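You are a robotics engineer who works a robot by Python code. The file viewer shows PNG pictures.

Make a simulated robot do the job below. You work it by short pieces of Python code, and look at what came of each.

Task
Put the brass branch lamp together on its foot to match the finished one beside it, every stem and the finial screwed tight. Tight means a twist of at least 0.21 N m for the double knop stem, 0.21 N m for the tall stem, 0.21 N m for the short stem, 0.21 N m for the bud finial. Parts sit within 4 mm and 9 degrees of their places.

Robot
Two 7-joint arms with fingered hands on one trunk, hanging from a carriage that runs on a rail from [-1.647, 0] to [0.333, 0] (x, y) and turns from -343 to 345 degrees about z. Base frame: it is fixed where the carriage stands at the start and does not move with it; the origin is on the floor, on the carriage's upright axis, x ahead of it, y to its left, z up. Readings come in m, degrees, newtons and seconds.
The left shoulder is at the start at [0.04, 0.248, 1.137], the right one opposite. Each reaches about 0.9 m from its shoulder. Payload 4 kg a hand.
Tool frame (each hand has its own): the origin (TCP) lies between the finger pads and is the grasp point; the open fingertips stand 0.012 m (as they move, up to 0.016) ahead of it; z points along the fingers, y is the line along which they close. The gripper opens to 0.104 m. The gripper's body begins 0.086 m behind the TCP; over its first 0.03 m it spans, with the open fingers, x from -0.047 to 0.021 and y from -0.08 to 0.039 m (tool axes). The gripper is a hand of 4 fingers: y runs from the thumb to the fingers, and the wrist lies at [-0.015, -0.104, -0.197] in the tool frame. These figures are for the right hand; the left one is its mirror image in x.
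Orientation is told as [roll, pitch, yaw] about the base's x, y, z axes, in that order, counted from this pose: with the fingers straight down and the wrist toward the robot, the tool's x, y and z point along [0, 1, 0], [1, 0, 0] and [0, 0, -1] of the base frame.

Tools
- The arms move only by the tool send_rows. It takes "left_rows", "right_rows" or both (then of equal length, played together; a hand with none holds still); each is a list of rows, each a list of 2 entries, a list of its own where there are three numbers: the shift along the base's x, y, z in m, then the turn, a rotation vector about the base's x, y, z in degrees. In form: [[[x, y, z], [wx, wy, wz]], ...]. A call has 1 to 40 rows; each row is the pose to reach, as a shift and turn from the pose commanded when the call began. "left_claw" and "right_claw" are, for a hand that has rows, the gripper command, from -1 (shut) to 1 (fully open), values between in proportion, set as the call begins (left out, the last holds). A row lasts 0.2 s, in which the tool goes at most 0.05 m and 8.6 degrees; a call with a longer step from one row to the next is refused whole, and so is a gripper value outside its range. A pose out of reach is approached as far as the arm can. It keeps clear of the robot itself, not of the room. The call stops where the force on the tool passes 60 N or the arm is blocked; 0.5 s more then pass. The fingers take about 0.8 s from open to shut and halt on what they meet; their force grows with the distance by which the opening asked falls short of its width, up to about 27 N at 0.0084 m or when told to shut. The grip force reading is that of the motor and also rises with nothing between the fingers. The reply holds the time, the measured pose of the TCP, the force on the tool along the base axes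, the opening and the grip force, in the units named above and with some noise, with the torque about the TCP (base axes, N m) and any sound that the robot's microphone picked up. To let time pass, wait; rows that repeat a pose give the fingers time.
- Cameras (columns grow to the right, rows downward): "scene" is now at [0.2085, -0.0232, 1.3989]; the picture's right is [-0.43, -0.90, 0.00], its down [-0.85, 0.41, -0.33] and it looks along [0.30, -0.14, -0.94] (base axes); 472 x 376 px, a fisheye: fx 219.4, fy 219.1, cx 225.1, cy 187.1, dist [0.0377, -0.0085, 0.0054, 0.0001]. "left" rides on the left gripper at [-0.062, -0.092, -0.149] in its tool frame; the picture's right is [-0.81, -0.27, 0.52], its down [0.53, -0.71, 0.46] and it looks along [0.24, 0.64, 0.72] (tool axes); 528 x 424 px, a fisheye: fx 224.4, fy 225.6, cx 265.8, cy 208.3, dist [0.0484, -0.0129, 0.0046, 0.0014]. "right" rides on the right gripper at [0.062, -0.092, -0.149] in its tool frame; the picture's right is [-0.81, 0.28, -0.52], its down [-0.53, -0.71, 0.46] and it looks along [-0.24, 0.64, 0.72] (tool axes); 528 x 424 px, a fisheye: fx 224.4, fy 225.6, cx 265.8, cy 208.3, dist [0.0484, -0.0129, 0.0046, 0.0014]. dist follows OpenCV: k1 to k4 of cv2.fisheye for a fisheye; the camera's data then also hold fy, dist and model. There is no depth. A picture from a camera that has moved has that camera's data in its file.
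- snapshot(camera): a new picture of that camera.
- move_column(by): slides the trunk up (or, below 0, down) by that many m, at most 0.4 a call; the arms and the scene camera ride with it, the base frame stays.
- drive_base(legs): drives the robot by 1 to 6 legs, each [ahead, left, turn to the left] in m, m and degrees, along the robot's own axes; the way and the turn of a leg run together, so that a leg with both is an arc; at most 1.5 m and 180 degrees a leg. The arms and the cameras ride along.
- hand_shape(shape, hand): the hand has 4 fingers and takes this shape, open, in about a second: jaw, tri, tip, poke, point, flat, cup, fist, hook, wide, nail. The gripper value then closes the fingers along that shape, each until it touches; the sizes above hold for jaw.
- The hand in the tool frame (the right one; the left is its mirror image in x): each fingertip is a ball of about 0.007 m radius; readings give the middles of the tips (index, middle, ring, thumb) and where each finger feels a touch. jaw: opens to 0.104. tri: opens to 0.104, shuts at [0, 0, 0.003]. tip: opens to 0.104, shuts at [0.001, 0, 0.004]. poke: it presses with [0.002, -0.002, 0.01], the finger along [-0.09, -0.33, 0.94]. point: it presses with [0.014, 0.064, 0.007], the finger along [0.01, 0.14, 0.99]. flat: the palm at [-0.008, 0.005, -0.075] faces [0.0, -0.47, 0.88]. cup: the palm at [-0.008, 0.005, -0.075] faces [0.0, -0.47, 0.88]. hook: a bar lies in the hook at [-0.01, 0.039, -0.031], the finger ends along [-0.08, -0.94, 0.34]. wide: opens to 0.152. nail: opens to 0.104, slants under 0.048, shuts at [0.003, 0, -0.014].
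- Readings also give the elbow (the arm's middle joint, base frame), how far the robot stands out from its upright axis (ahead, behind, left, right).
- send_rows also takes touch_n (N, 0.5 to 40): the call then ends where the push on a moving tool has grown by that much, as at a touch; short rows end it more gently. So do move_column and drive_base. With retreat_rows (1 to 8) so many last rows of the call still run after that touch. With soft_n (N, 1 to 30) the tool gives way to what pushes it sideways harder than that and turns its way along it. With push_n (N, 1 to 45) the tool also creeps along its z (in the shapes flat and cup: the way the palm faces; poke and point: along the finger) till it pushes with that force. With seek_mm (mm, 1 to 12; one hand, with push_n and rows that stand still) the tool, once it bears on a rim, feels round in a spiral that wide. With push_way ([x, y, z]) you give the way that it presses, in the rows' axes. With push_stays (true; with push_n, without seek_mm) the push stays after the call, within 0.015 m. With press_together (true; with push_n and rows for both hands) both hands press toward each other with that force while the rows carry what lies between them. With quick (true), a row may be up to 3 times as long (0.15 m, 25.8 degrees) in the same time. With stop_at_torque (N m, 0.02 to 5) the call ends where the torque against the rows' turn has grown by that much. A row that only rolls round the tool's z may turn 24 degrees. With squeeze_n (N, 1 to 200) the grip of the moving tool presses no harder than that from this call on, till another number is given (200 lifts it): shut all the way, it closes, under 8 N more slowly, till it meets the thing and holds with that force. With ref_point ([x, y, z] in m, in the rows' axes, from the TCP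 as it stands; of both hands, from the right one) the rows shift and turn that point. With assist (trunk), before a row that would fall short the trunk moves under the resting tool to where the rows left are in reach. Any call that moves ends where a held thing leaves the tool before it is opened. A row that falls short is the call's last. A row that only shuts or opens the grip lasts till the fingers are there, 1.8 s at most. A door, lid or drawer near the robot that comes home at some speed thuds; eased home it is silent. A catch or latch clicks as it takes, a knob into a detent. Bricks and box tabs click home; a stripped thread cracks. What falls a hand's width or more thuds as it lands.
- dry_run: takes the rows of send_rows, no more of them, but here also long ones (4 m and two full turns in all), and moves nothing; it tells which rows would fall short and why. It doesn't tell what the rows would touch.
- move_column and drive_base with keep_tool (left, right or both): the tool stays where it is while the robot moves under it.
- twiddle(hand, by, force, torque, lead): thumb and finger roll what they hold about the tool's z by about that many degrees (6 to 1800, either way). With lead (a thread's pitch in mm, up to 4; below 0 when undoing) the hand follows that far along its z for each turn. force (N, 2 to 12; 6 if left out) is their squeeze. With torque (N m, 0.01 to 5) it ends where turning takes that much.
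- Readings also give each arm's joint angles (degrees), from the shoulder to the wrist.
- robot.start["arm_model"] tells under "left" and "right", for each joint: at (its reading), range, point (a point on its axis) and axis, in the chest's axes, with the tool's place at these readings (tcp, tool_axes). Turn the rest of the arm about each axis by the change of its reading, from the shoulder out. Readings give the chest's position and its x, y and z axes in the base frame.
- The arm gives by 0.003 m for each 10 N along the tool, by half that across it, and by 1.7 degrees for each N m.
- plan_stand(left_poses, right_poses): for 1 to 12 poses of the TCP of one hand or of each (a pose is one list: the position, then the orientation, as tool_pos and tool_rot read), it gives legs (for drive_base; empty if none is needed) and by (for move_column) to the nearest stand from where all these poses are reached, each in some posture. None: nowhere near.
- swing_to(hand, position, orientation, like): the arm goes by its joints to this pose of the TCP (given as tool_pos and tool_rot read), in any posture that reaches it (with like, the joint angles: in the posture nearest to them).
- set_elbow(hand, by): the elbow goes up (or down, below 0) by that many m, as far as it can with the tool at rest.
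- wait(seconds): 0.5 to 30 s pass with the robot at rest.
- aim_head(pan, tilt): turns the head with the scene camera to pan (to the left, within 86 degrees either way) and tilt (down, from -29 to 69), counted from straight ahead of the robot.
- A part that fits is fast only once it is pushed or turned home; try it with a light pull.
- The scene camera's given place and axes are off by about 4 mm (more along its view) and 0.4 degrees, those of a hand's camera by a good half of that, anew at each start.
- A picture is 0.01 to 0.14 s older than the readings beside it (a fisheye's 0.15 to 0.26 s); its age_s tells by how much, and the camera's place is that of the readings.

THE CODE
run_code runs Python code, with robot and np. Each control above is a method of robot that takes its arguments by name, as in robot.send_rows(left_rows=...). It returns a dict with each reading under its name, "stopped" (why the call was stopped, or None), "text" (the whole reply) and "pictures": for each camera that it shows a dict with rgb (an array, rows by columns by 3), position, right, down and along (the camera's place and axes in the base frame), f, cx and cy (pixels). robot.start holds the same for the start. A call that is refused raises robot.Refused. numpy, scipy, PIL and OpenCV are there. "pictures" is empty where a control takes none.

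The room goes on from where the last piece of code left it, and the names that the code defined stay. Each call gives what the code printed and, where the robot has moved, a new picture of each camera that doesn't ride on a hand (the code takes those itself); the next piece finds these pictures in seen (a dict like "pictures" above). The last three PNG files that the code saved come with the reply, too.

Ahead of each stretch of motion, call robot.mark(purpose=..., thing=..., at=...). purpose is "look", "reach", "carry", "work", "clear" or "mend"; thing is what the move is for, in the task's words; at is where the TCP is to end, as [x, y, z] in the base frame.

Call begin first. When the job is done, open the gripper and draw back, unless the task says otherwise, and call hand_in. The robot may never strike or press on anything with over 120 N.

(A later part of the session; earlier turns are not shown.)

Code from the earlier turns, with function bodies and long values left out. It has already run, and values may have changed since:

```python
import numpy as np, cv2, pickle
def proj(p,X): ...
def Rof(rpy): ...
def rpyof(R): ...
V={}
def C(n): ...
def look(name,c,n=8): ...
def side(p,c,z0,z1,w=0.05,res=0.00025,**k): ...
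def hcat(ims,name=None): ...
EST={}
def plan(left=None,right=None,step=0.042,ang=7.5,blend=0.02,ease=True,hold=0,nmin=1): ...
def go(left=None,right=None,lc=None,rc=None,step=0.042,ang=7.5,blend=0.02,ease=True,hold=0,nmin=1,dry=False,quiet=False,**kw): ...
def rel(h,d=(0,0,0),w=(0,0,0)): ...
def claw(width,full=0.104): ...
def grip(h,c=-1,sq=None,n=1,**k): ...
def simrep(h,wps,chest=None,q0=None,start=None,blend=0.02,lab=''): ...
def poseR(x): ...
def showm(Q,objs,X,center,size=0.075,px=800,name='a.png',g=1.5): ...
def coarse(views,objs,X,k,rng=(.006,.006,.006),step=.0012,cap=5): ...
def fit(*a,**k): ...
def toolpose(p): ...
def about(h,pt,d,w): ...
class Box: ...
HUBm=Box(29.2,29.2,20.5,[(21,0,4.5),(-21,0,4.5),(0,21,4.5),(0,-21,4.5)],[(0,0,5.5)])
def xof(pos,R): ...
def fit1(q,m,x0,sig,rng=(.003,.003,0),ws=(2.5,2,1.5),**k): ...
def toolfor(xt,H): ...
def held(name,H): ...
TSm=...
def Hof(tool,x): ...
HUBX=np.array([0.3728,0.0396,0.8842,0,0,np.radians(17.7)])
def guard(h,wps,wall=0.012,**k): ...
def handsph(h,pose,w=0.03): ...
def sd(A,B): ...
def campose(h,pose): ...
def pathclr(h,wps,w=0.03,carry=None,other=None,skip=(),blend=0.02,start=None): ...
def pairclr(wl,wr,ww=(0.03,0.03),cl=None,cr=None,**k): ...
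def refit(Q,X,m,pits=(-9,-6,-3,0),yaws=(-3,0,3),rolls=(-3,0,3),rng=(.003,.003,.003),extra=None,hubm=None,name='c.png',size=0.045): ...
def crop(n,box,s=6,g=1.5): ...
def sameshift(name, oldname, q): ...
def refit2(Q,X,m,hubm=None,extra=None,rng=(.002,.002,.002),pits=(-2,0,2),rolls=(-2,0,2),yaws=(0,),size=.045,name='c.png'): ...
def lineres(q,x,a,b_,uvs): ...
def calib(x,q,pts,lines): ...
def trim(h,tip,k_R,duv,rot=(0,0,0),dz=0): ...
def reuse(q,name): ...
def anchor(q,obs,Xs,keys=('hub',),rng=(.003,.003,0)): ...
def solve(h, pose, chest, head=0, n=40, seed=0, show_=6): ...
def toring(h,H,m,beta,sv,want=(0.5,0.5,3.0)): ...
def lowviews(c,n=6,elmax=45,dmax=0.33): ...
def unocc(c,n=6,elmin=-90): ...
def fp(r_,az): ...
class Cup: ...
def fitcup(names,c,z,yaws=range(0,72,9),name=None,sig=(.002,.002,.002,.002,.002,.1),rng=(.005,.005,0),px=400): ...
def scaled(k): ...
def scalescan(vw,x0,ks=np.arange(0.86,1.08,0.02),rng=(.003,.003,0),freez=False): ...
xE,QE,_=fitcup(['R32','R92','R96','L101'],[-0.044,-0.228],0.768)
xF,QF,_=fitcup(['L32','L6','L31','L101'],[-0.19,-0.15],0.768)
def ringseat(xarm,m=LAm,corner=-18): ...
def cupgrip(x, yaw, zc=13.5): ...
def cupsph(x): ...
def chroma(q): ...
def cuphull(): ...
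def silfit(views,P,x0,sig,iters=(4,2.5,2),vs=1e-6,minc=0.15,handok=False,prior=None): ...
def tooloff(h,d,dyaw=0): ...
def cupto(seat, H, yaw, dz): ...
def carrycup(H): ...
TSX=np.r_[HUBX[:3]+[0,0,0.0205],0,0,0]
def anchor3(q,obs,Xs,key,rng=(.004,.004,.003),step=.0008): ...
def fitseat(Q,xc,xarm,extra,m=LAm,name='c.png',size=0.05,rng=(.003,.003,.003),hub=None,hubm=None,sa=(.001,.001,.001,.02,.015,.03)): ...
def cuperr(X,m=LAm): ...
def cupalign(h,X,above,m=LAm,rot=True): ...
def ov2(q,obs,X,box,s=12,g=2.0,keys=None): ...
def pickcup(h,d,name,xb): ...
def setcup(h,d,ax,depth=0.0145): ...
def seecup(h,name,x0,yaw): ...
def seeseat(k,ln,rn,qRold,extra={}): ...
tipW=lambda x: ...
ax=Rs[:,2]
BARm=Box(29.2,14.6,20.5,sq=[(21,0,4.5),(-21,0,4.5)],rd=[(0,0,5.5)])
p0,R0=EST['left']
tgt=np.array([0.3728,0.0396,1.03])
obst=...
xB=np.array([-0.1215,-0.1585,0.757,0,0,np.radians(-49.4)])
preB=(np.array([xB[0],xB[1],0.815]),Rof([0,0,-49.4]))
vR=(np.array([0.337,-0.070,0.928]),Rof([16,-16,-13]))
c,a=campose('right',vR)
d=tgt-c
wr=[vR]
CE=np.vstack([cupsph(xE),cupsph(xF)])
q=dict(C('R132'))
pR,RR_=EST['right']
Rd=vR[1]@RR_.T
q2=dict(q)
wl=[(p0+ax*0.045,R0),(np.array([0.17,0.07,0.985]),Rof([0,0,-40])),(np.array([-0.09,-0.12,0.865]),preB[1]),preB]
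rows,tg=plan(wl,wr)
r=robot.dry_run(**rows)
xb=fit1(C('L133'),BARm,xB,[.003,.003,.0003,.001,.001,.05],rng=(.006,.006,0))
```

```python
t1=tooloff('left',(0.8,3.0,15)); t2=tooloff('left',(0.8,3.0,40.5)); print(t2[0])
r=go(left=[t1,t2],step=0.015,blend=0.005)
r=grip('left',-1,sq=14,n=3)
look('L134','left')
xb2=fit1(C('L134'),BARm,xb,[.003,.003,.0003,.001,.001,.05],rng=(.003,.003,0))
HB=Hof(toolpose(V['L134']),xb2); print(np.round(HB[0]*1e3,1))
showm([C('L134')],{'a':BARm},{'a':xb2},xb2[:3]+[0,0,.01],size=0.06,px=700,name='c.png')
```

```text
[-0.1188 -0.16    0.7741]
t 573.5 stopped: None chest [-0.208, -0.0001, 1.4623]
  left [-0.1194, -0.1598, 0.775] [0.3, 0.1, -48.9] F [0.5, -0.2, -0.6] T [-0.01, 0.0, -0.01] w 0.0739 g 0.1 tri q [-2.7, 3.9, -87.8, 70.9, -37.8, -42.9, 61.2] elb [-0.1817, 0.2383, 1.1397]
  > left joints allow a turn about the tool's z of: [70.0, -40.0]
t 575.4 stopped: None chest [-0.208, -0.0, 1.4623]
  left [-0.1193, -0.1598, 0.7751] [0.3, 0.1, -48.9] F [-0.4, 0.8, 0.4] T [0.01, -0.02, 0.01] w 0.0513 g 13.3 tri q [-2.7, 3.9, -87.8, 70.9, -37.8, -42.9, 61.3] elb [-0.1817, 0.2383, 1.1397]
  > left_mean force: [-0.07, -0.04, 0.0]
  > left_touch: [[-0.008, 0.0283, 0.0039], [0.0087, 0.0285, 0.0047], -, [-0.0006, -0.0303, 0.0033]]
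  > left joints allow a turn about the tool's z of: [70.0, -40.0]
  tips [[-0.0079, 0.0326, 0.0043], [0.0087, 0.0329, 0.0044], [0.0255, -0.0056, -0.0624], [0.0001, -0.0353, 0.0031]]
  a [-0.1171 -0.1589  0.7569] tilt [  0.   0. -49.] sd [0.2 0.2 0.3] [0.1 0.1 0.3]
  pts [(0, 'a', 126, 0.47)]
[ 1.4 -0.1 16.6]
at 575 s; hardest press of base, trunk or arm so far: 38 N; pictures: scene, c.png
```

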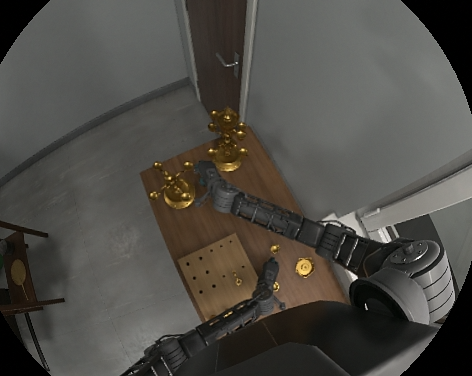

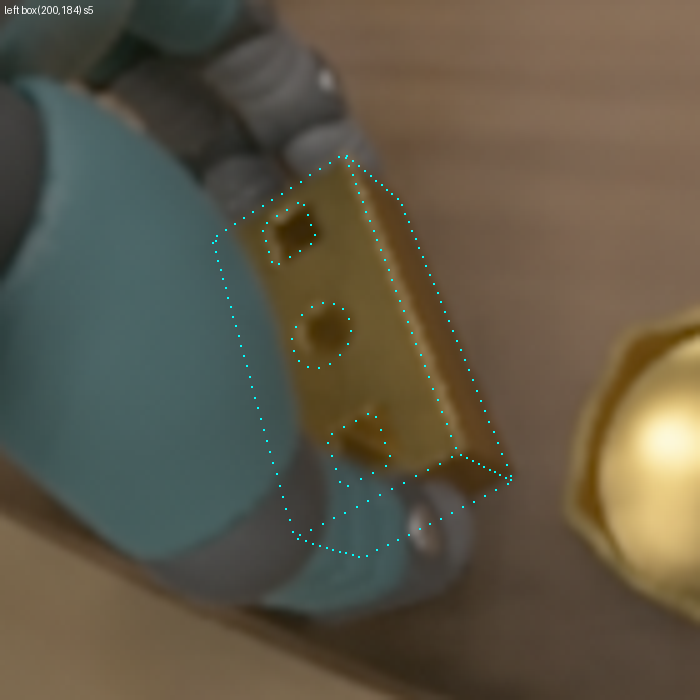

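```python
HB=(np.array([0.0012,-0.0007,0.0175]),HB[1])
qR=C('R133'); Xs={'hub':HUBX,'ts':TSX}; obs={'hub':HUBm,'ts':TSm}
qR=anchor3(qR,obs,Xs,'ts',rng=(.003,.005,.005))
X5,Q5=fit([qR],obs,Xs,{'hub':[.0003,.0003,.0003,.002,.002,.005],'ts':[.0005,.0005,.0005,.003,.003]},ws=(2.5,2,1.5,1.2),vs=(.002,.15),skiphand=True)
qRv=Q5[0]; print(qRv['position']-C('R133')['position'])
showm(Q5,obs,X5,np.array([0.3728,0.0396,0.965]),size=0.085,px=850,name='c.png')
print(TSm.pr*1e3)
xP=np.array([0.3728,0.0396,1.0305,0,0,np.radians(17.8)]); tP=toolfor(xP,HB); print(tP[0],rpyof(tP[1]))
p0,R0=EST['left']
wl=[(p0+[0,0,0.06],R0),(np.array([-0.04,0.0,0.95]),Rof([0,0,-35])),(np.array([0.17,0.12,1.07]),Rof([0,0,-10])),(np.array([0.33,0.075,1.085]),Rof([0,0,10])),(tP[0]+[0,0,0.025],tP[1]),tP]
barsph=lambda x: np.array([[*(x[:3]+poseR(x)@[u,v,0.01]),0.0125] for u in(-.02,-.007,.007,.02) for v in(-.005,.005)])
cB=lambda ps: barsph(xof(ps[0]+ps[1]@HB[0],ps[1]@HB[1]))
RH=handsph('right',EST['right'],0.023)
pathclr('left',wl,0.055,carry=cB,other=RH)
simrep('left',wl); go(left=wl,dry=True)
```

```text
hub [0.3727 0.0397 0.8842] tilt [-0.  -0.  17.7] sd [0.3 0.3 0.3] [0.1 0.1 0.2]
  ts [0.373  0.0393 0.9047] tilt [-0. -0.  0.] sd [0.4 0.3 0.4] [0.1 0.2 0. ]
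  pts [(0, 'hub', 176, 0.3), (0, 'ts', 91, 0.27)]
[-0.0018 -0.0013  0.0019]
[[  0.   11.8]
 [ 13.3  11.8]
 [ 21.    7. ]
 [ 56.    7. ]
 [ 59.   11. ]
 [ 62.   14.5]
 [ 68.   14.8]
 [ 74.    8. ]
 [ 79.    7. ]
 [ 82.   12. ]
 [ 87.5  12. ]
 [ 87.5   4.5]
 [117.5   4.5]]
[0.3739 0.0387 1.048 ] [ 0.1311  0.2652 17.9826]
left hand-lamp/fin/zmin[/load-lamp/zmin][/other] [0.03  0.189 0.764 0.004 0.755 0.059] at [0.99 0.99 0.   0.99 0.   0.57]
 left clr wall/table/lamp [0.258 0.006 0.212] end elbow [0.034 0.279 1.208] q [ 35.  10. -52.  85.  -1. -86.  66.] margin j4 9
20 rows: every row is in reach
left fingertips at the last pose, as now bent (base frame): [[0.408, 0.041, 1.044], [0.403, 0.057, 1.044], [0.361, 0.06, 1.111], [0.341, 0.027, 1.045]]
at 575 s; hardest press of base, trunk or arm so far: 38 N; pictures: scene, c.png
```

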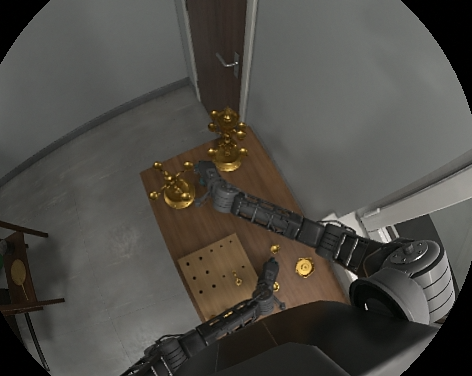

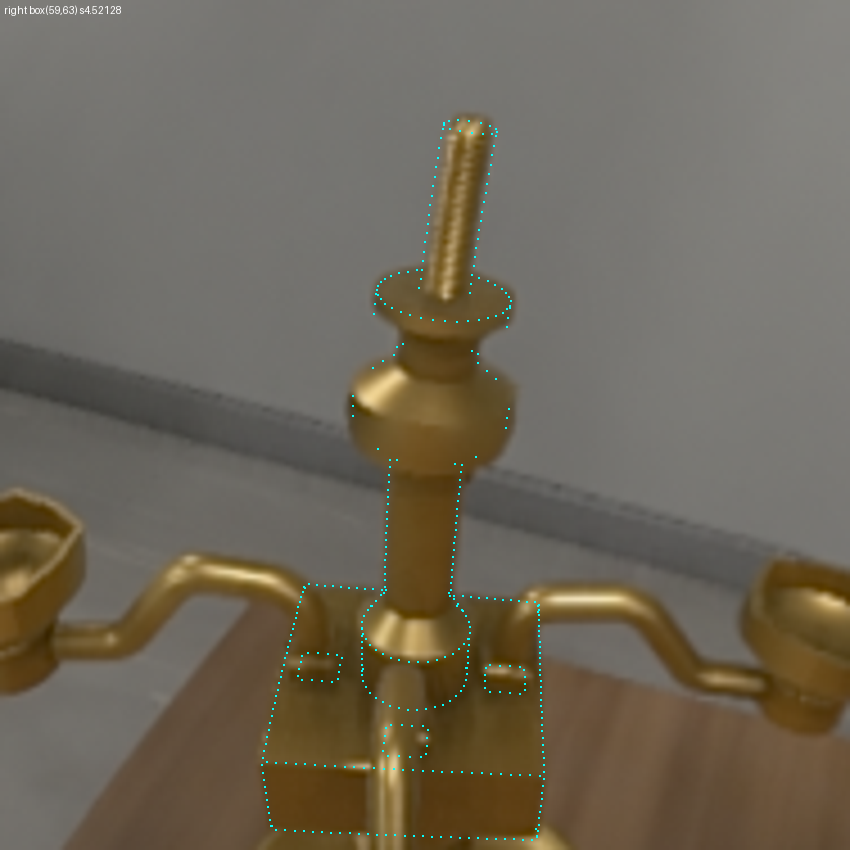

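```python
robot.mark(purpose='carry',thing='bar hub onto the tall stem',at=[0.3739,0.0387,1.010])
r=go(left=wl,hold=2)
look('L135','left'); look('R135','right')
qR=reuse(qRv,'R135'); xh=held('L135',HB)
obs={'b':BARm,'hub':HUBm,'ts':TSm}; Xs={'b':xh,'hub':HUBX,'ts':TSX}
showm([C('L135'),qR],obs,Xs,np.array([0.3728,0.0396,1.02]),size=0.07,px=850,name='c.png')
```

```text
t 580.1 stopped: None chest [-0.2082, -0.0, 1.4621]
  left [0.3738, 0.0393, 1.0478] [0.0, 0.3, 17.8] F [0.9, 0.5, -2.1] T [0.02, 0.03, 0.0] w 0.0509 g 14.3 tri q [34.8, 10.4, -51.8, 85.7, -0.6, -85.7, 66.7] elb [0.0336, 0.2789, 1.2101]
  > left_mean force: [0.05, -0.17, -2.38]
  > left_touch: [[-0.0082, 0.0279, 0.0044], [0.0094, 0.0278, 0.0039], -, [-0.0002, -0.0301, 0.0028]]
  > left joints allow a turn about the tool's z of: [150.0, -90.0]
at 580 s; hardest press of base, trunk or arm so far: 38 N; pictures: scene, c.png
```

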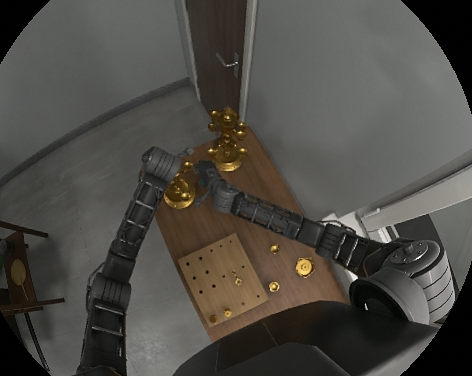

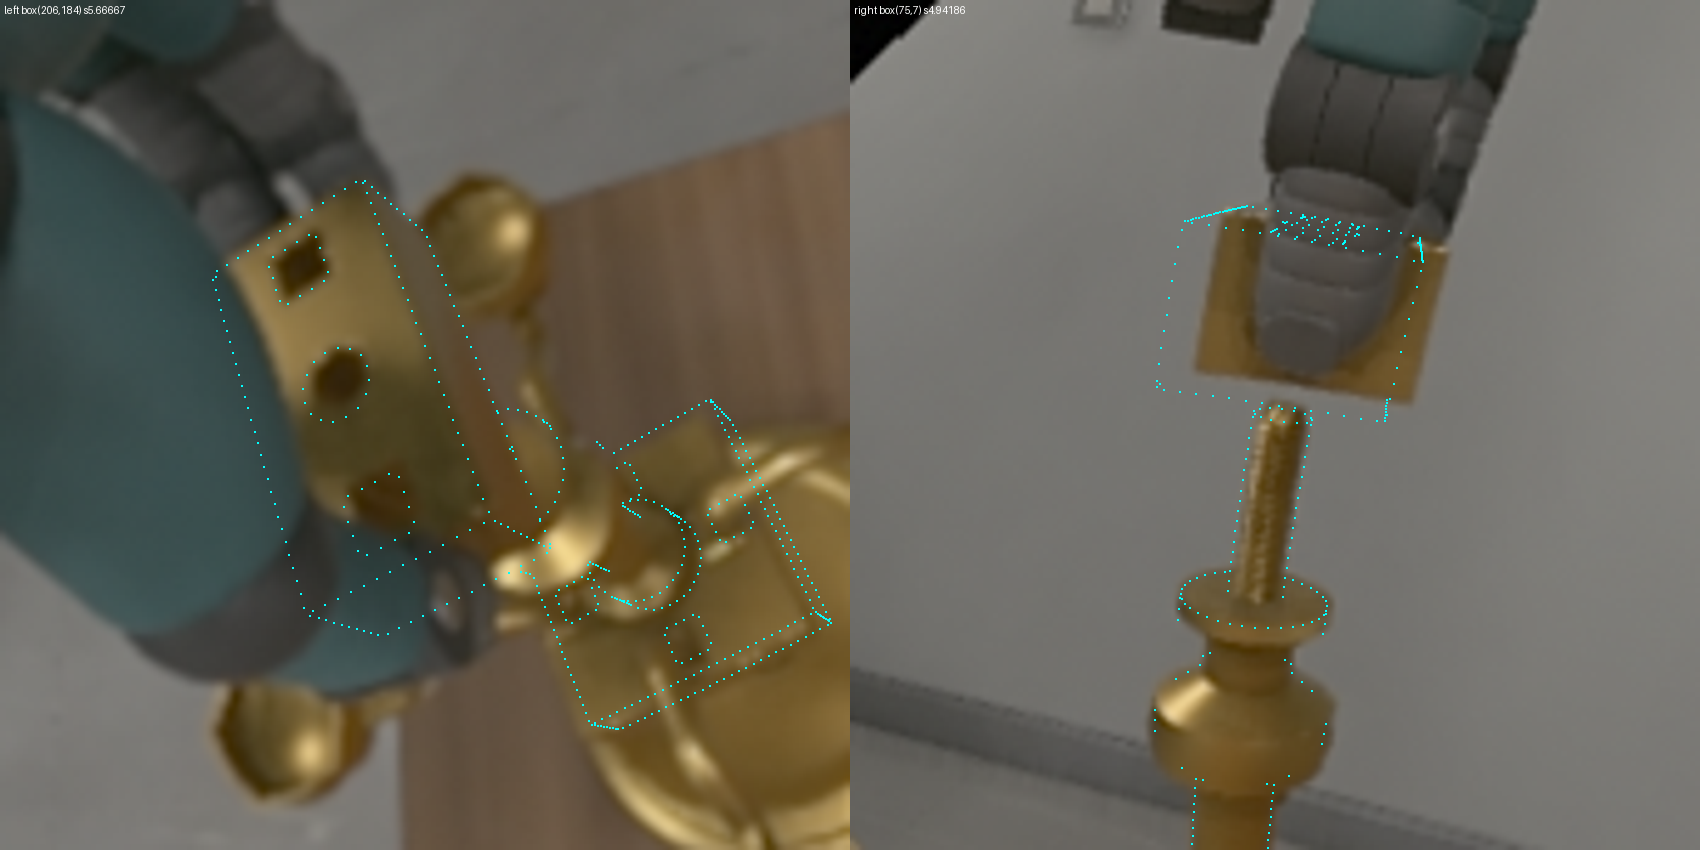

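```python
qL=anchor3(C('L135'),obs,Xs,'hub',rng=(.007,.007,0)); sh=qL['position']-C('L135')['position']; print(sh)
Xs2=dict(Xs); Xs2['b']=xh+np.r_[sh,0,0,0]
Xs2=coarse([qL,qR],obs,Xs2,'b',rng=(.004,.004,.004),step=.0008); print(Xs2['b'])
SGb={'b':[.002,.002,.002,.03,.03,.04],'hub':[.0003,.0003,.0003,.002,.002,.005],'ts':[.0005,.0005,.0005,.003,.003]}
X,Q=fit([qL,qR],obs,Xs2,SGb,ws=(2.5,2,1.5,1.2),vs=(.0012,.12),skiphand=True)
showm(Q,obs,X,np.array([0.3728,0.0396,1.02]),size=0.07,px=850,name='c.png')
pin=X['ts'][:3]+poseR(X['ts'])@[0,0,0.1185]; print('off',np.round((X['b'][:3]-pin)*1e3,1))
```

```text
[ 0.0038 -0.0018  0.    ]
[ 0.3755  0.0372  1.0294 -0.0038  0.0018  0.3075]
  b [0.375  0.037  1.0302] tilt [ 0.8  0.9 18. ] sd [0.5 0.4 0.4] [0.5 0.5 0.3]
  hub [0.3727 0.0397 0.8841] tilt [-0. -0. 18.] sd [0.3 0.3 0.3] [0.1 0.1 0.2]
  ts [0.3731 0.0393 0.9049] tilt [ 0.  0. -0.] sd [0.3 0.3 0.3] [0.1 0.1 0. ]
  pts [(0, 'b', 85, 0.16), (0, 'hub', 211, 0.29), (0, 'ts', 73, 0.49), (1, 'b', 19, 0.25), (1, 'hub', 179, 0.28), (1, 'ts', 97, 0.26)]
off [ 2.  -2.3  6.8]
at 580 s; hardest press of base, trunk or arm so far: 38 N; pictures: c.png
```

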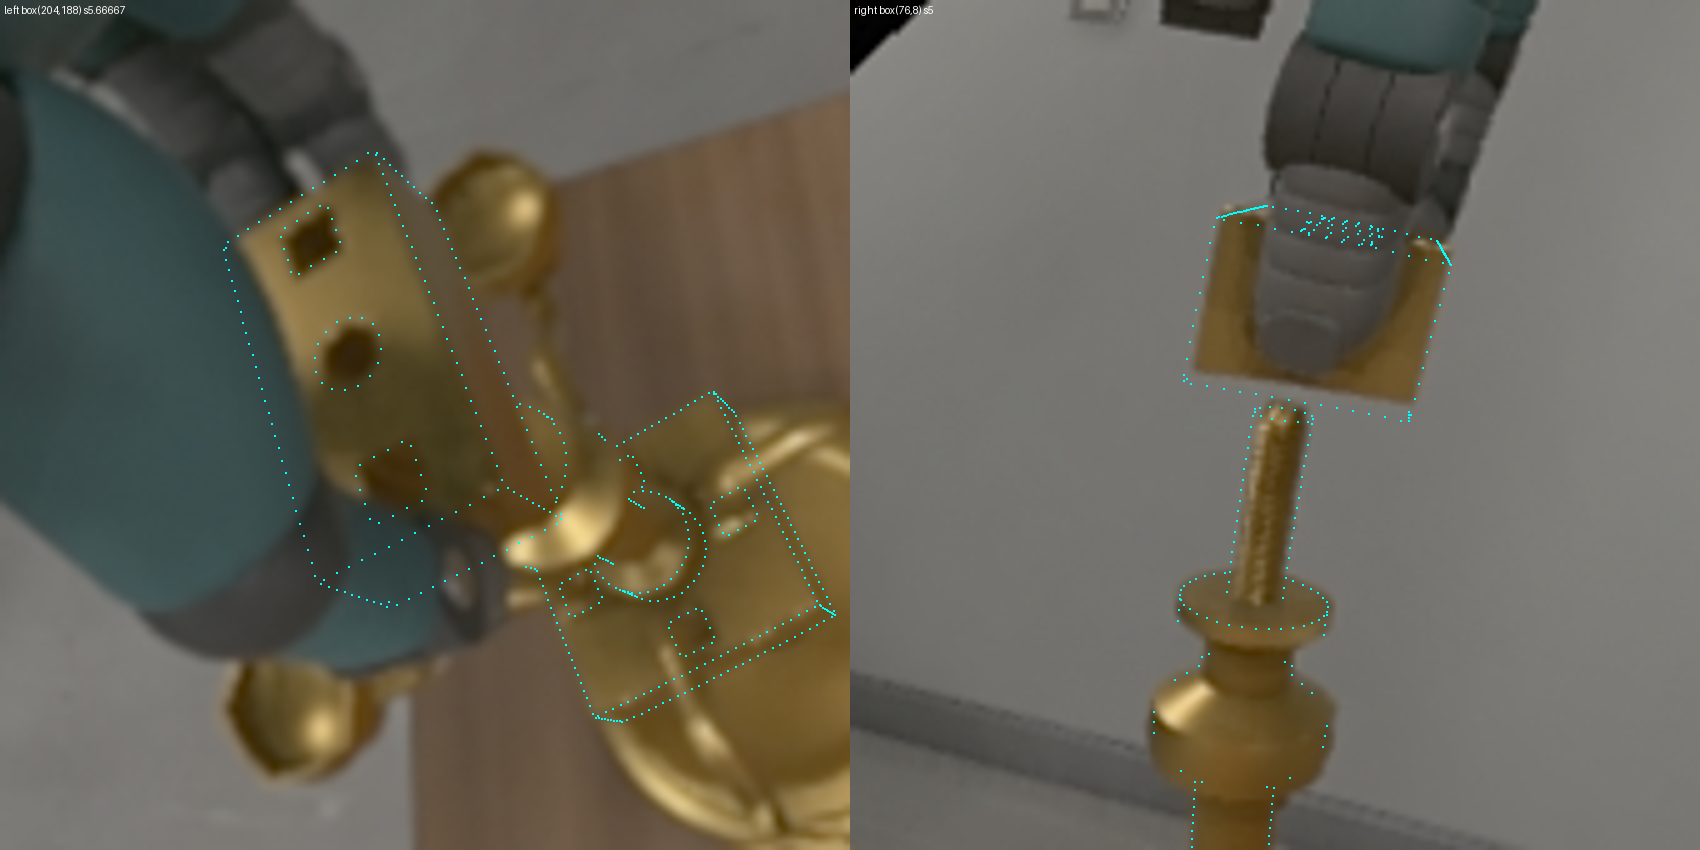

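```python
BARm=Box(28.8,14.1,20.3,sq=[(21,0,4.5),(-21,0,4.5)],rd=[(0,0,5.2)]); obs['b']=BARm
Xs2=dict(X); Xs2['b']=X['b']+[-0.0005,-0.0012,0.0018,0,0,0]; Xs2['b'][3:5]=0
X,Q=fit(Q,obs,Xs2,SGb,ws=(2,1.5,1.2),vs=(.0012,.12),skiphand=False)
showm(Q,obs,X,np.array([0.3728,0.0396,1.02]),size=0.07,px=850,name='c.png')
pin=X['ts'][:3]+poseR(X['ts'])@[0,0,0.1185]; print('off',np.round((X['b'][:3]-pin)*1e3,1))
```

```text
b [0.3744 0.036  1.0318] tilt [-0.5  1.1 18.2] sd [0.4 0.3 0.4] [0.4 0.4 0.3]
  hub [0.3727 0.0398 0.8841] tilt [-0.  -0.1 18.2] sd [0.3 0.3 0.3] [0.1 0.1 0.2]
  ts [0.373  0.039  0.9051] tilt [ 0.2  0.  -0. ] sd [0.3 0.3 0.3] [0.1 0.1 0. ]
  pts [(0, 'b', 108, 0.29), (0, 'hub', 209, 0.27), (0, 'ts', 74, 0.4), (1, 'b', 65, 0.18), (1, 'hub', 196, 0.24), (1, 'ts', 180, 0.31)]
off [ 1.3 -2.6  8.2]
at 580 s; hardest press of base, trunk or arm so far: 38 N; pictures: c.png
```

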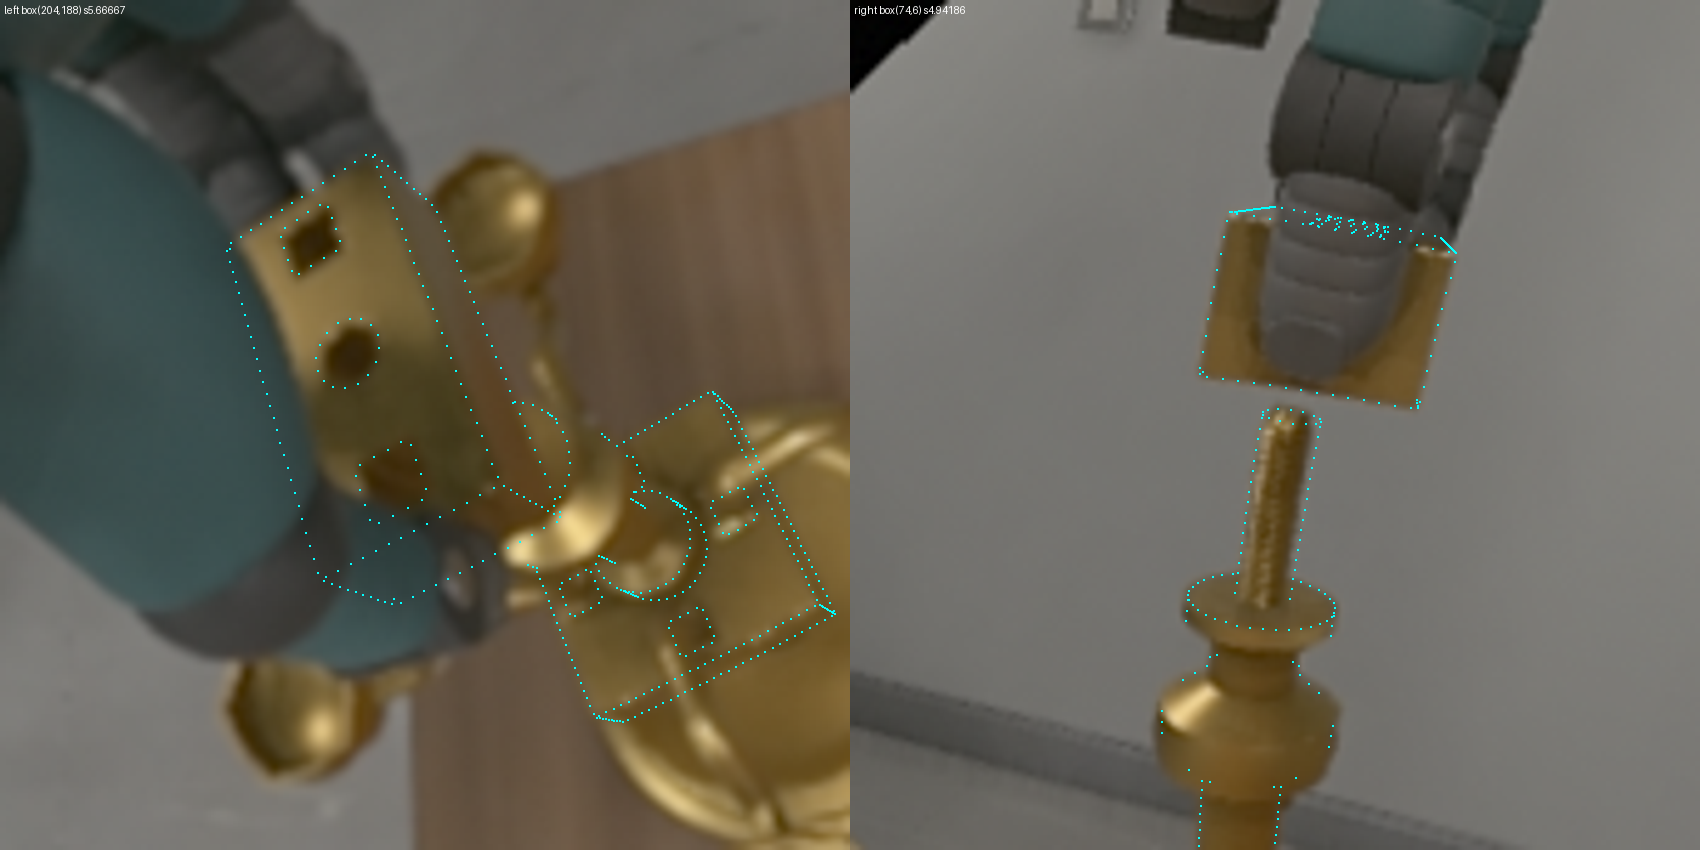

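```python
a=about('left',X['b'][:3],np.array([-0.0014,0.0029,-0.004]),[0.3,-0.7,0])
go(left=[a],quiet=True)
r=go(left=[(a[0]+[0,0,-0.038],a[1])],step=0.004,ease=False,touch_n=3)
look('R136','right'); crop('R136',(74,6,246,178),5).save('c.png')
```

```text
t 582.0 stopped: stopped in row 4 (left hand): the force on the tool changed by as much as was asked; the commanded pose now lies on the row's line, as far along as the tool got chest [-0.2082, -0.0001, 1.462]
  left [0.3716, 0.0412, 1.0387] [0.1, -0.3, 17.8] F [0.0, 0.9, -2.2] T [0.0, 0.0, -0.01] w 0.0509 g 13.7 tri q [33.9, 10.8, -52.1, 85.7, -1.7, -84.5, 67.3] elb [0.0317, 0.2859, 1.2045]
  > left_touch: [[-0.0074, 0.0277, 0.0041], [0.0089, 0.0281, 0.0035], -, [-0.0001, -0.0297, 0.0026]]
  > left joints allow a turn about the tool's z of: [150.0, -90.0]
  > stopped in row 4 (left hand): the force on the tool changed by as much as was asked; the commanded pose now lies on the row's line, as far along as the tool got
at 582 s; hardest press of base, trunk or arm so far: 38 N; pictures: scene, c.png
```

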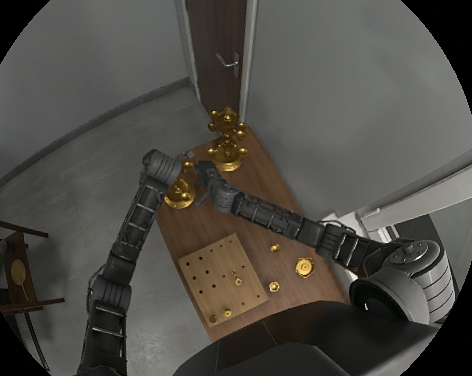

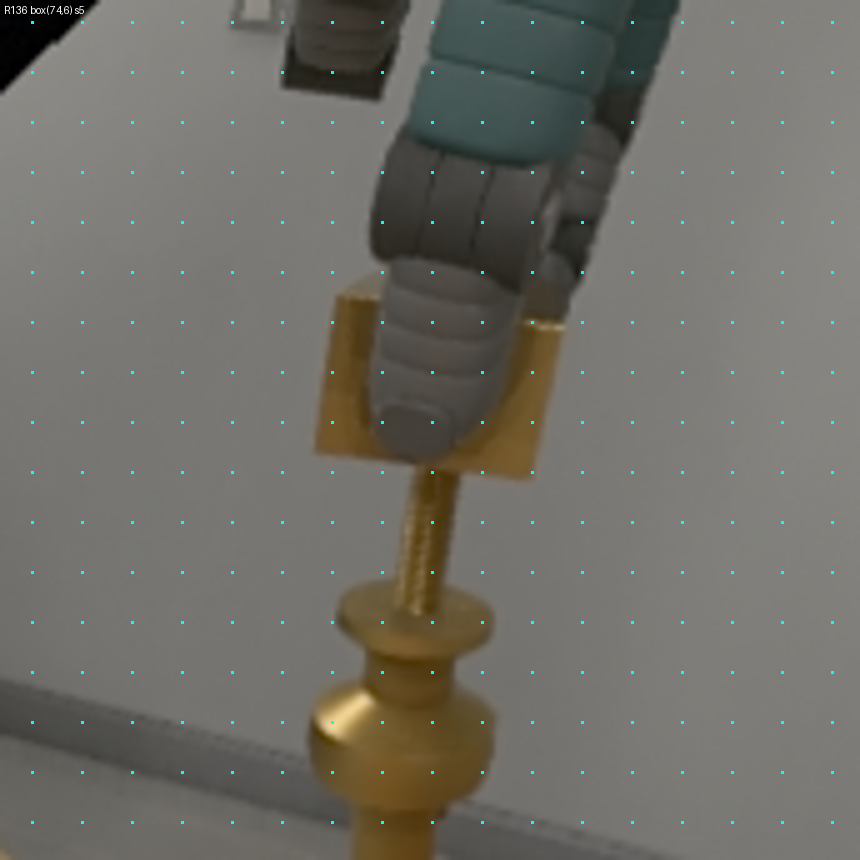

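```python
look('L136','left')
qL=sameshift('L136','L135',Q[0]); qR=reuse(Q[1],'R136')
Xs2=dict(X); Xs2['b']=X['b']+np.r_[EST['left'][0]-[0.3738,0.0393,1.0478],0.005,-0.012,0]
qL=anchor3(qL,obs,Xs2,'hub',rng=(.003,.003,0),step=.0006)
Xs2=coarse([qL,qR],obs,Xs2,'b',rng=(.002,.002,.002),step=.0006)
X6,Q6=fit([qL,qR],obs,Xs2,SGb,ws=(2,1.5,1.2),vs=(.0012,.12),skiphand=False)
showm(Q6,obs,X6,np.array([0.3728,0.0396,1.02]),size=0.07,px=850,name='c.png')
pin=X6['ts'][:3]+poseR(X6['ts'])@[0,0,0.1185]; print('off',np.round((X6['b'][:3]-pin)*1e3,1))
```

```text
b [0.3718 0.039  1.0234] tilt [ 0.2 -0.7 17.9] sd [0.5 0.3 0.4] [0.5 0.6 0.3]
  hub [0.3726 0.0398 0.8841] tilt [-0.  -0.2 18.2] sd [0.3 0.3 0.3] [0.1 0.1 0.2]
  ts [0.3733 0.039  0.905 ] tilt [ 0.3  0.1 -0. ] sd [0.3 0.3 0.3] [0.1 0.1 0. ]
  pts [(0, 'b', 102, 0.35), (0, 'hub', 207, 0.28), (0, 'ts', 95, 0.45), (1, 'b', 41, 0.22), (1, 'hub', 195, 0.26), (1, 'ts', 170, 0.32)]
off [-1.6  0.6 -0.1]
at 582 s; hardest press of base, trunk or arm so far: 38 N; pictures: c.png
```

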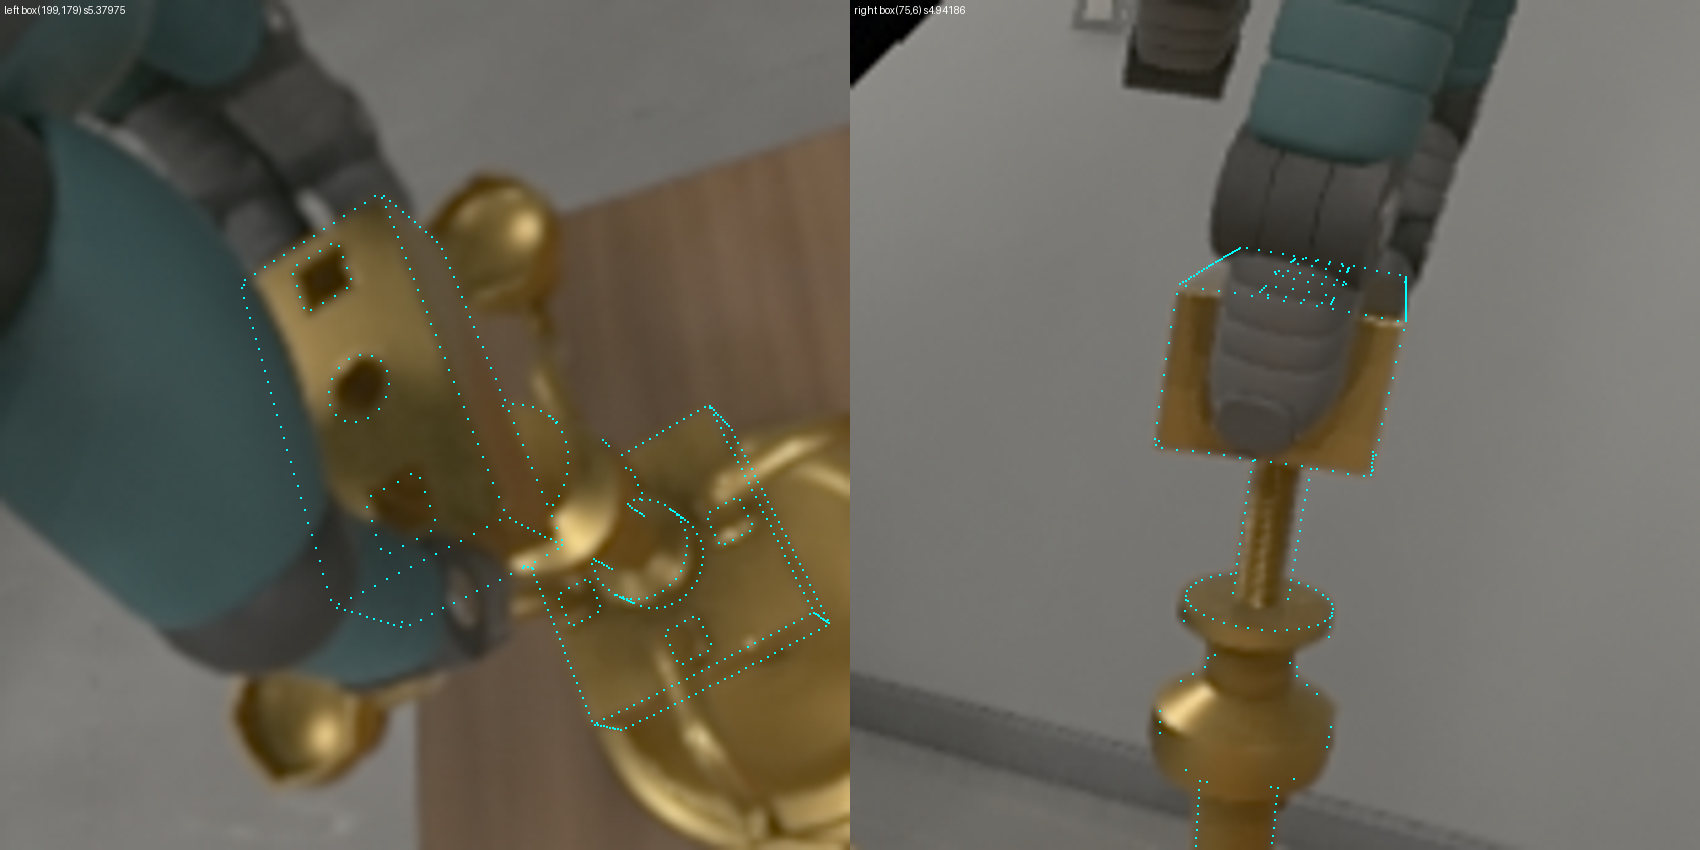

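```python
a=rel('left',[0.0015,-0.0001,0.0])
r=go(left=[a,(a[0]+[0,0,-0.034],a[1])],step=0.003,blend=0.0003,ease=False,touch_n=3.5)
```

```text
t 585.3 stopped: stopped in row 12 (left hand): the force on the tool changed by as much as was asked; the commanded pose now lies on the row's line, as far along as the tool got chest [-0.2083, -0.0002, 1.462]
  left [0.3723, 0.0403, 1.0091] [0.0, -0.2, 17.8] F [-2.3, -2.6, -1.7] T [0.01, 0.05, 0.02] w 0.0503 g 14.4 tri q [32.7, 10.0, -52.7, 81.6, -3.1, -80.5, 68.3] elb [0.025, 0.2796, 1.2003]
  > left_touch: [[-0.0094, 0.027, 0.0046], [0.0092, 0.0266, 0.004], -, [-0.0006, -0.0312, 0.0031]]
  > left joints allow a turn about the tool's z of: [140.0, -80.0]
  > stopped in row 12 (left hand): the force on the tool changed by as much as was asked; the commanded pose now lies on the row's line, as far along as the tool got
at 585 s; hardest press of base, trunk or arm so far: 38 N; pictures: scene
```

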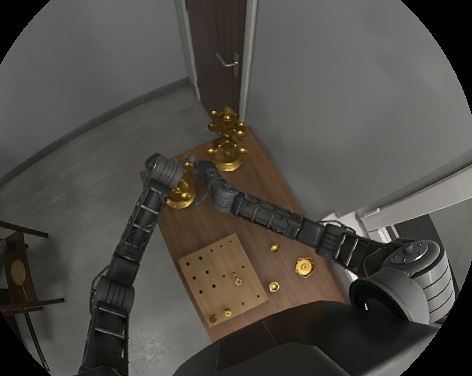

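```python
look('L137','left'); look('R137','right')
qL=sameshift('L137','L136',Q6[0]); qR=reuse(Q6[1],'R137')
Xs2=dict(X6); Xs2['b']=np.array([0.373,0.039,0.9935,0,0,np.radians(18)])
qL=anchor3(qL,obs,Xs2,'hub',rng=(.003,.003,0),step=.0006)
Xs2=coarse([qL,qR],obs,Xs2,'b',rng=(.002,.002,.002),step=.0006)
X7,Q7=fit([qL,qR],obs,Xs2,SGb,ws=(2,1.5,1.2),vs=(.0012,.12),skiphand=False)
showm(Q7,obs,X7,np.array([0.3728,0.0396,1.0]),size=0.07,px=850,name='c.png')
```

```text
b [0.3739 0.0388 0.9918] tilt [ 0.2 -0.1 18.9] sd [0.4 0.4 0.5] [0.5 0.6 0.3]
  hub [0.3726 0.0398 0.8841] tilt [-0.  -0.2 18.4] sd [0.3 0.3 0.3] [0.1 0.1 0.2]
  ts [0.3732 0.0391 0.905 ] tilt [ 0.3  0.1 -0. ] sd [0.3 0.3 0.4] [0.1 0.1 0. ]
  pts [(0, 'b', 117, 0.4), (0, 'hub', 203, 0.4), (0, 'ts', 86, 0.56), (1, 'b', 46, 0.21), (1, 'hub', 197, 0.3), (1, 'ts', 109, 0.26)]
at 589 s; hardest press of base, trunk or arm so far: 38 N; pictures: c.png
```

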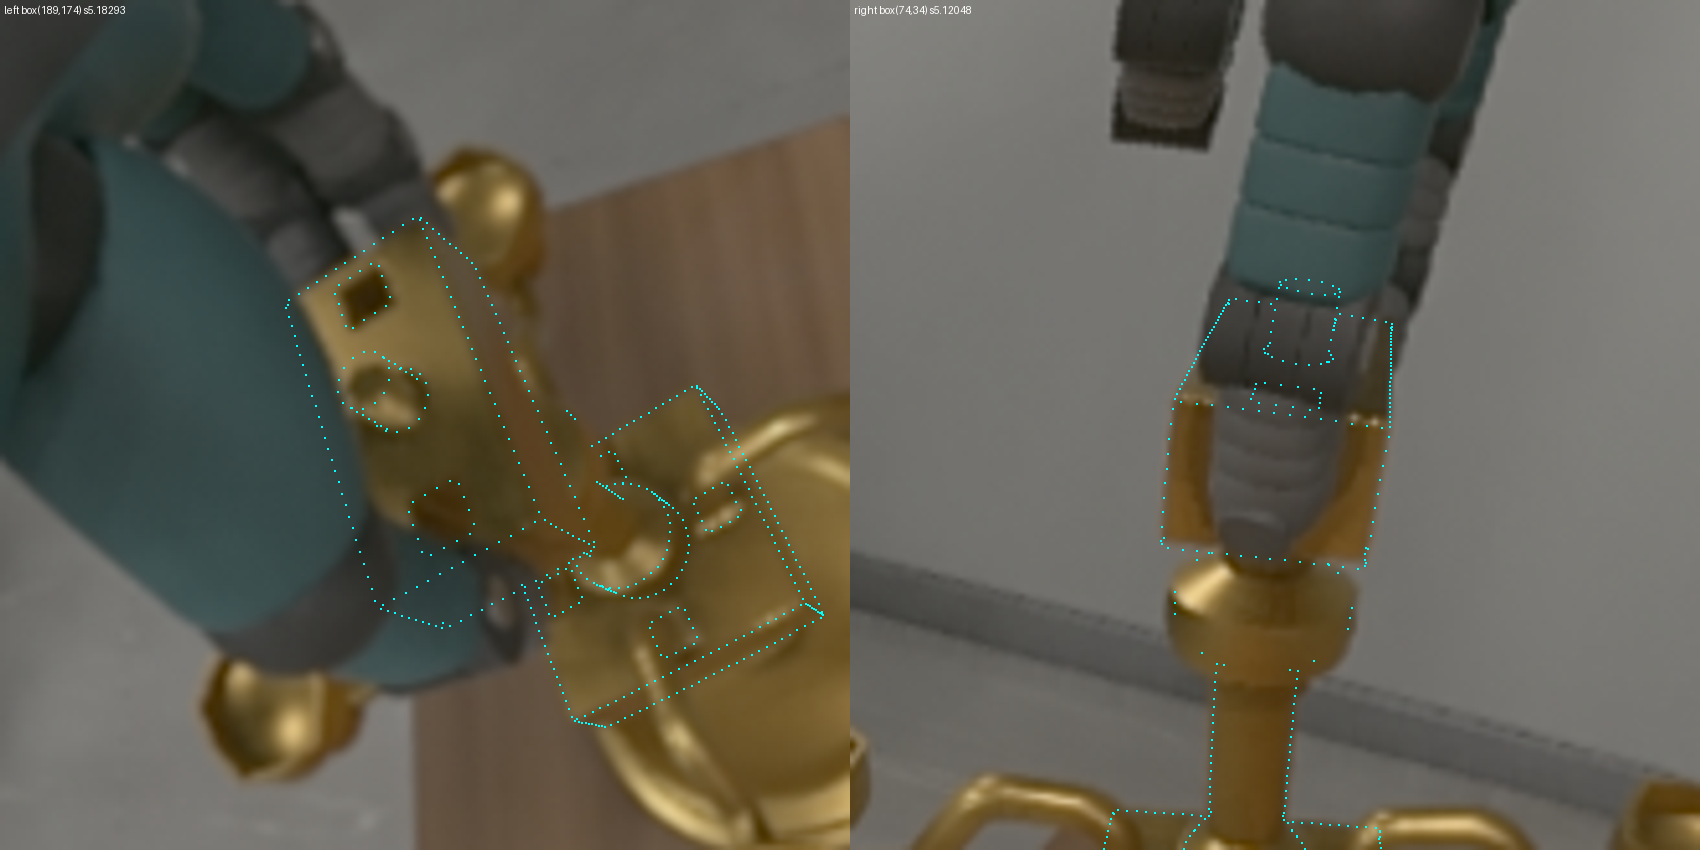

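```python
BARX=X7['b'].copy(); qRv=Q7[1]
u=lowviews([-0.192,0.065,0.82],14,elmax=55,dmax=0.4); print(u)
u3=lowviews([0.4385,-0.2402,1.05],400,elmax=30,dmax=0.45); print([t for t in u3 if t[2]<52][:14])
ims=[side(C(t[1]),[-0.192,0.065],0.775,0.89,w=0.035,res=0.00016,lab=t[1]) for t in u[:4]]
hcat(ims,'b.png')
```

```text
[(0.166, 'L130', 43, 427, 153, 80, 50), (0.184, 'L101', 37, 406, 168, 52, 40), (0.184, 'L102', 37, 406, 168, 52, 40), (0.184, 'L103', 37, 405, 169, 52, 40), (0.203, 'L6', 30, 245, 327, -158, 54), (0.226, 'L100', 34, 399, 195, 56, 45), (0.239, 'L32', 47, 225, 394, -133, 48), (0.287, 'L92', 34, 401, 217, 50, 42), (0.287, 'L94', 34, 401, 217, 50, 42), (0.287, 'L99', 34, 401, 217, 50, 42), (0.316, 'R44', 62, 435, 400, 0, 28), (0.316, 'R45', 62, 435, 400, 0, 28), (0.325, 'L8', 50, 461, 157, 68, 50), (0.332, 'R43', 58, 405, 401, 0, 34)]
[(0.295, 'R62', 50, 331, 17, 134, 1), (0.295, 'R64', 50, 331, 17, 134, 1), (0.316, 'R133', 42, 422, 149, 137, 2), (0.317, 'R135', 42, 422, 149, 137, 2), (0.317, 'R136', 42, 422, 149, 137, 2), (0.317, 'R137', 42, 422, 149, 137, 2), (0.351, 'R61', 47, 434, 123, 134, 0), (0.377, 'L131', 45, 236, 28, 138, 6), (0.385, 'R86', 25, 346, 151, 115, -9), (0.385, 'R87', 25, 346, 151, 115, -9), (0.385, 'R88', 25, 346, 151, 116, -9), (0.385, 'R89', 25, 346, 151, 116, -9), (0.385, 'R90', 25, 346, 151, 115, -9), (0.385, 'R91', 25, 346, 151, 115, -9)]
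at 589 s; hardest press of base, trunk or arm so far: 38 N; pictures: b.png
```

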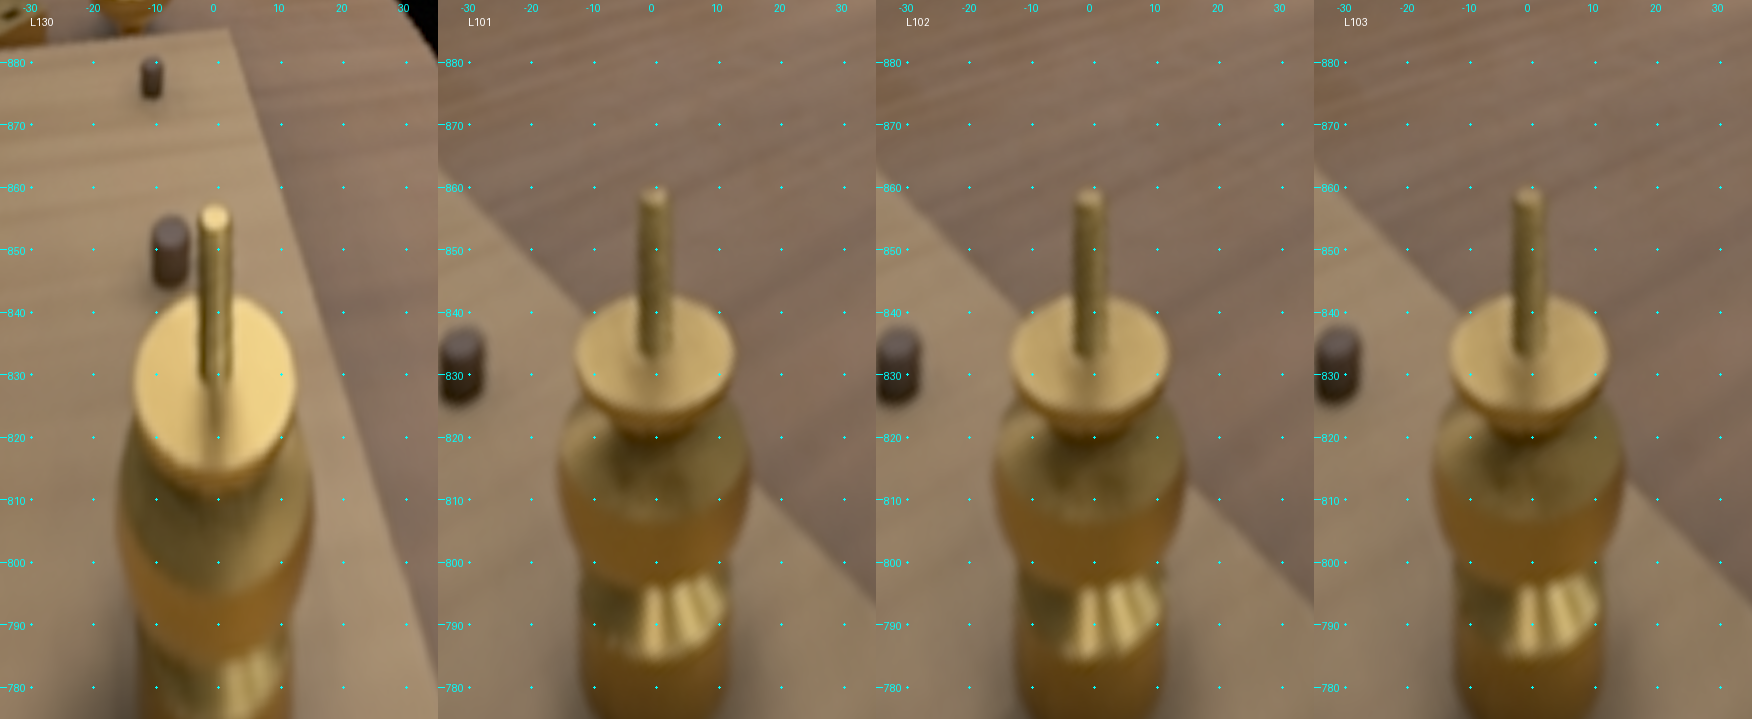

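```python
look('R138','right',n=16); q=reuse(qRv,'R138')
hcat([side(q,[0.4385,-0.2402],0.96,1.16,w=0.10,res=0.0002,lab='R138'),side(C('R88'),[0.4385,-0.2402],0.96,1.16,w=0.10,res=0.0002,lab='R88')],'c.png')
hcat([side(C(n),[-0.192,0.0995],0.775,0.89,w=0.06,res=0.00018,lab=n) for n in('R44','R43','L6')],'b.png')
```

```text
at 593 s; hardest press of base, trunk or arm so far: 38 N; pictures: c.png
```

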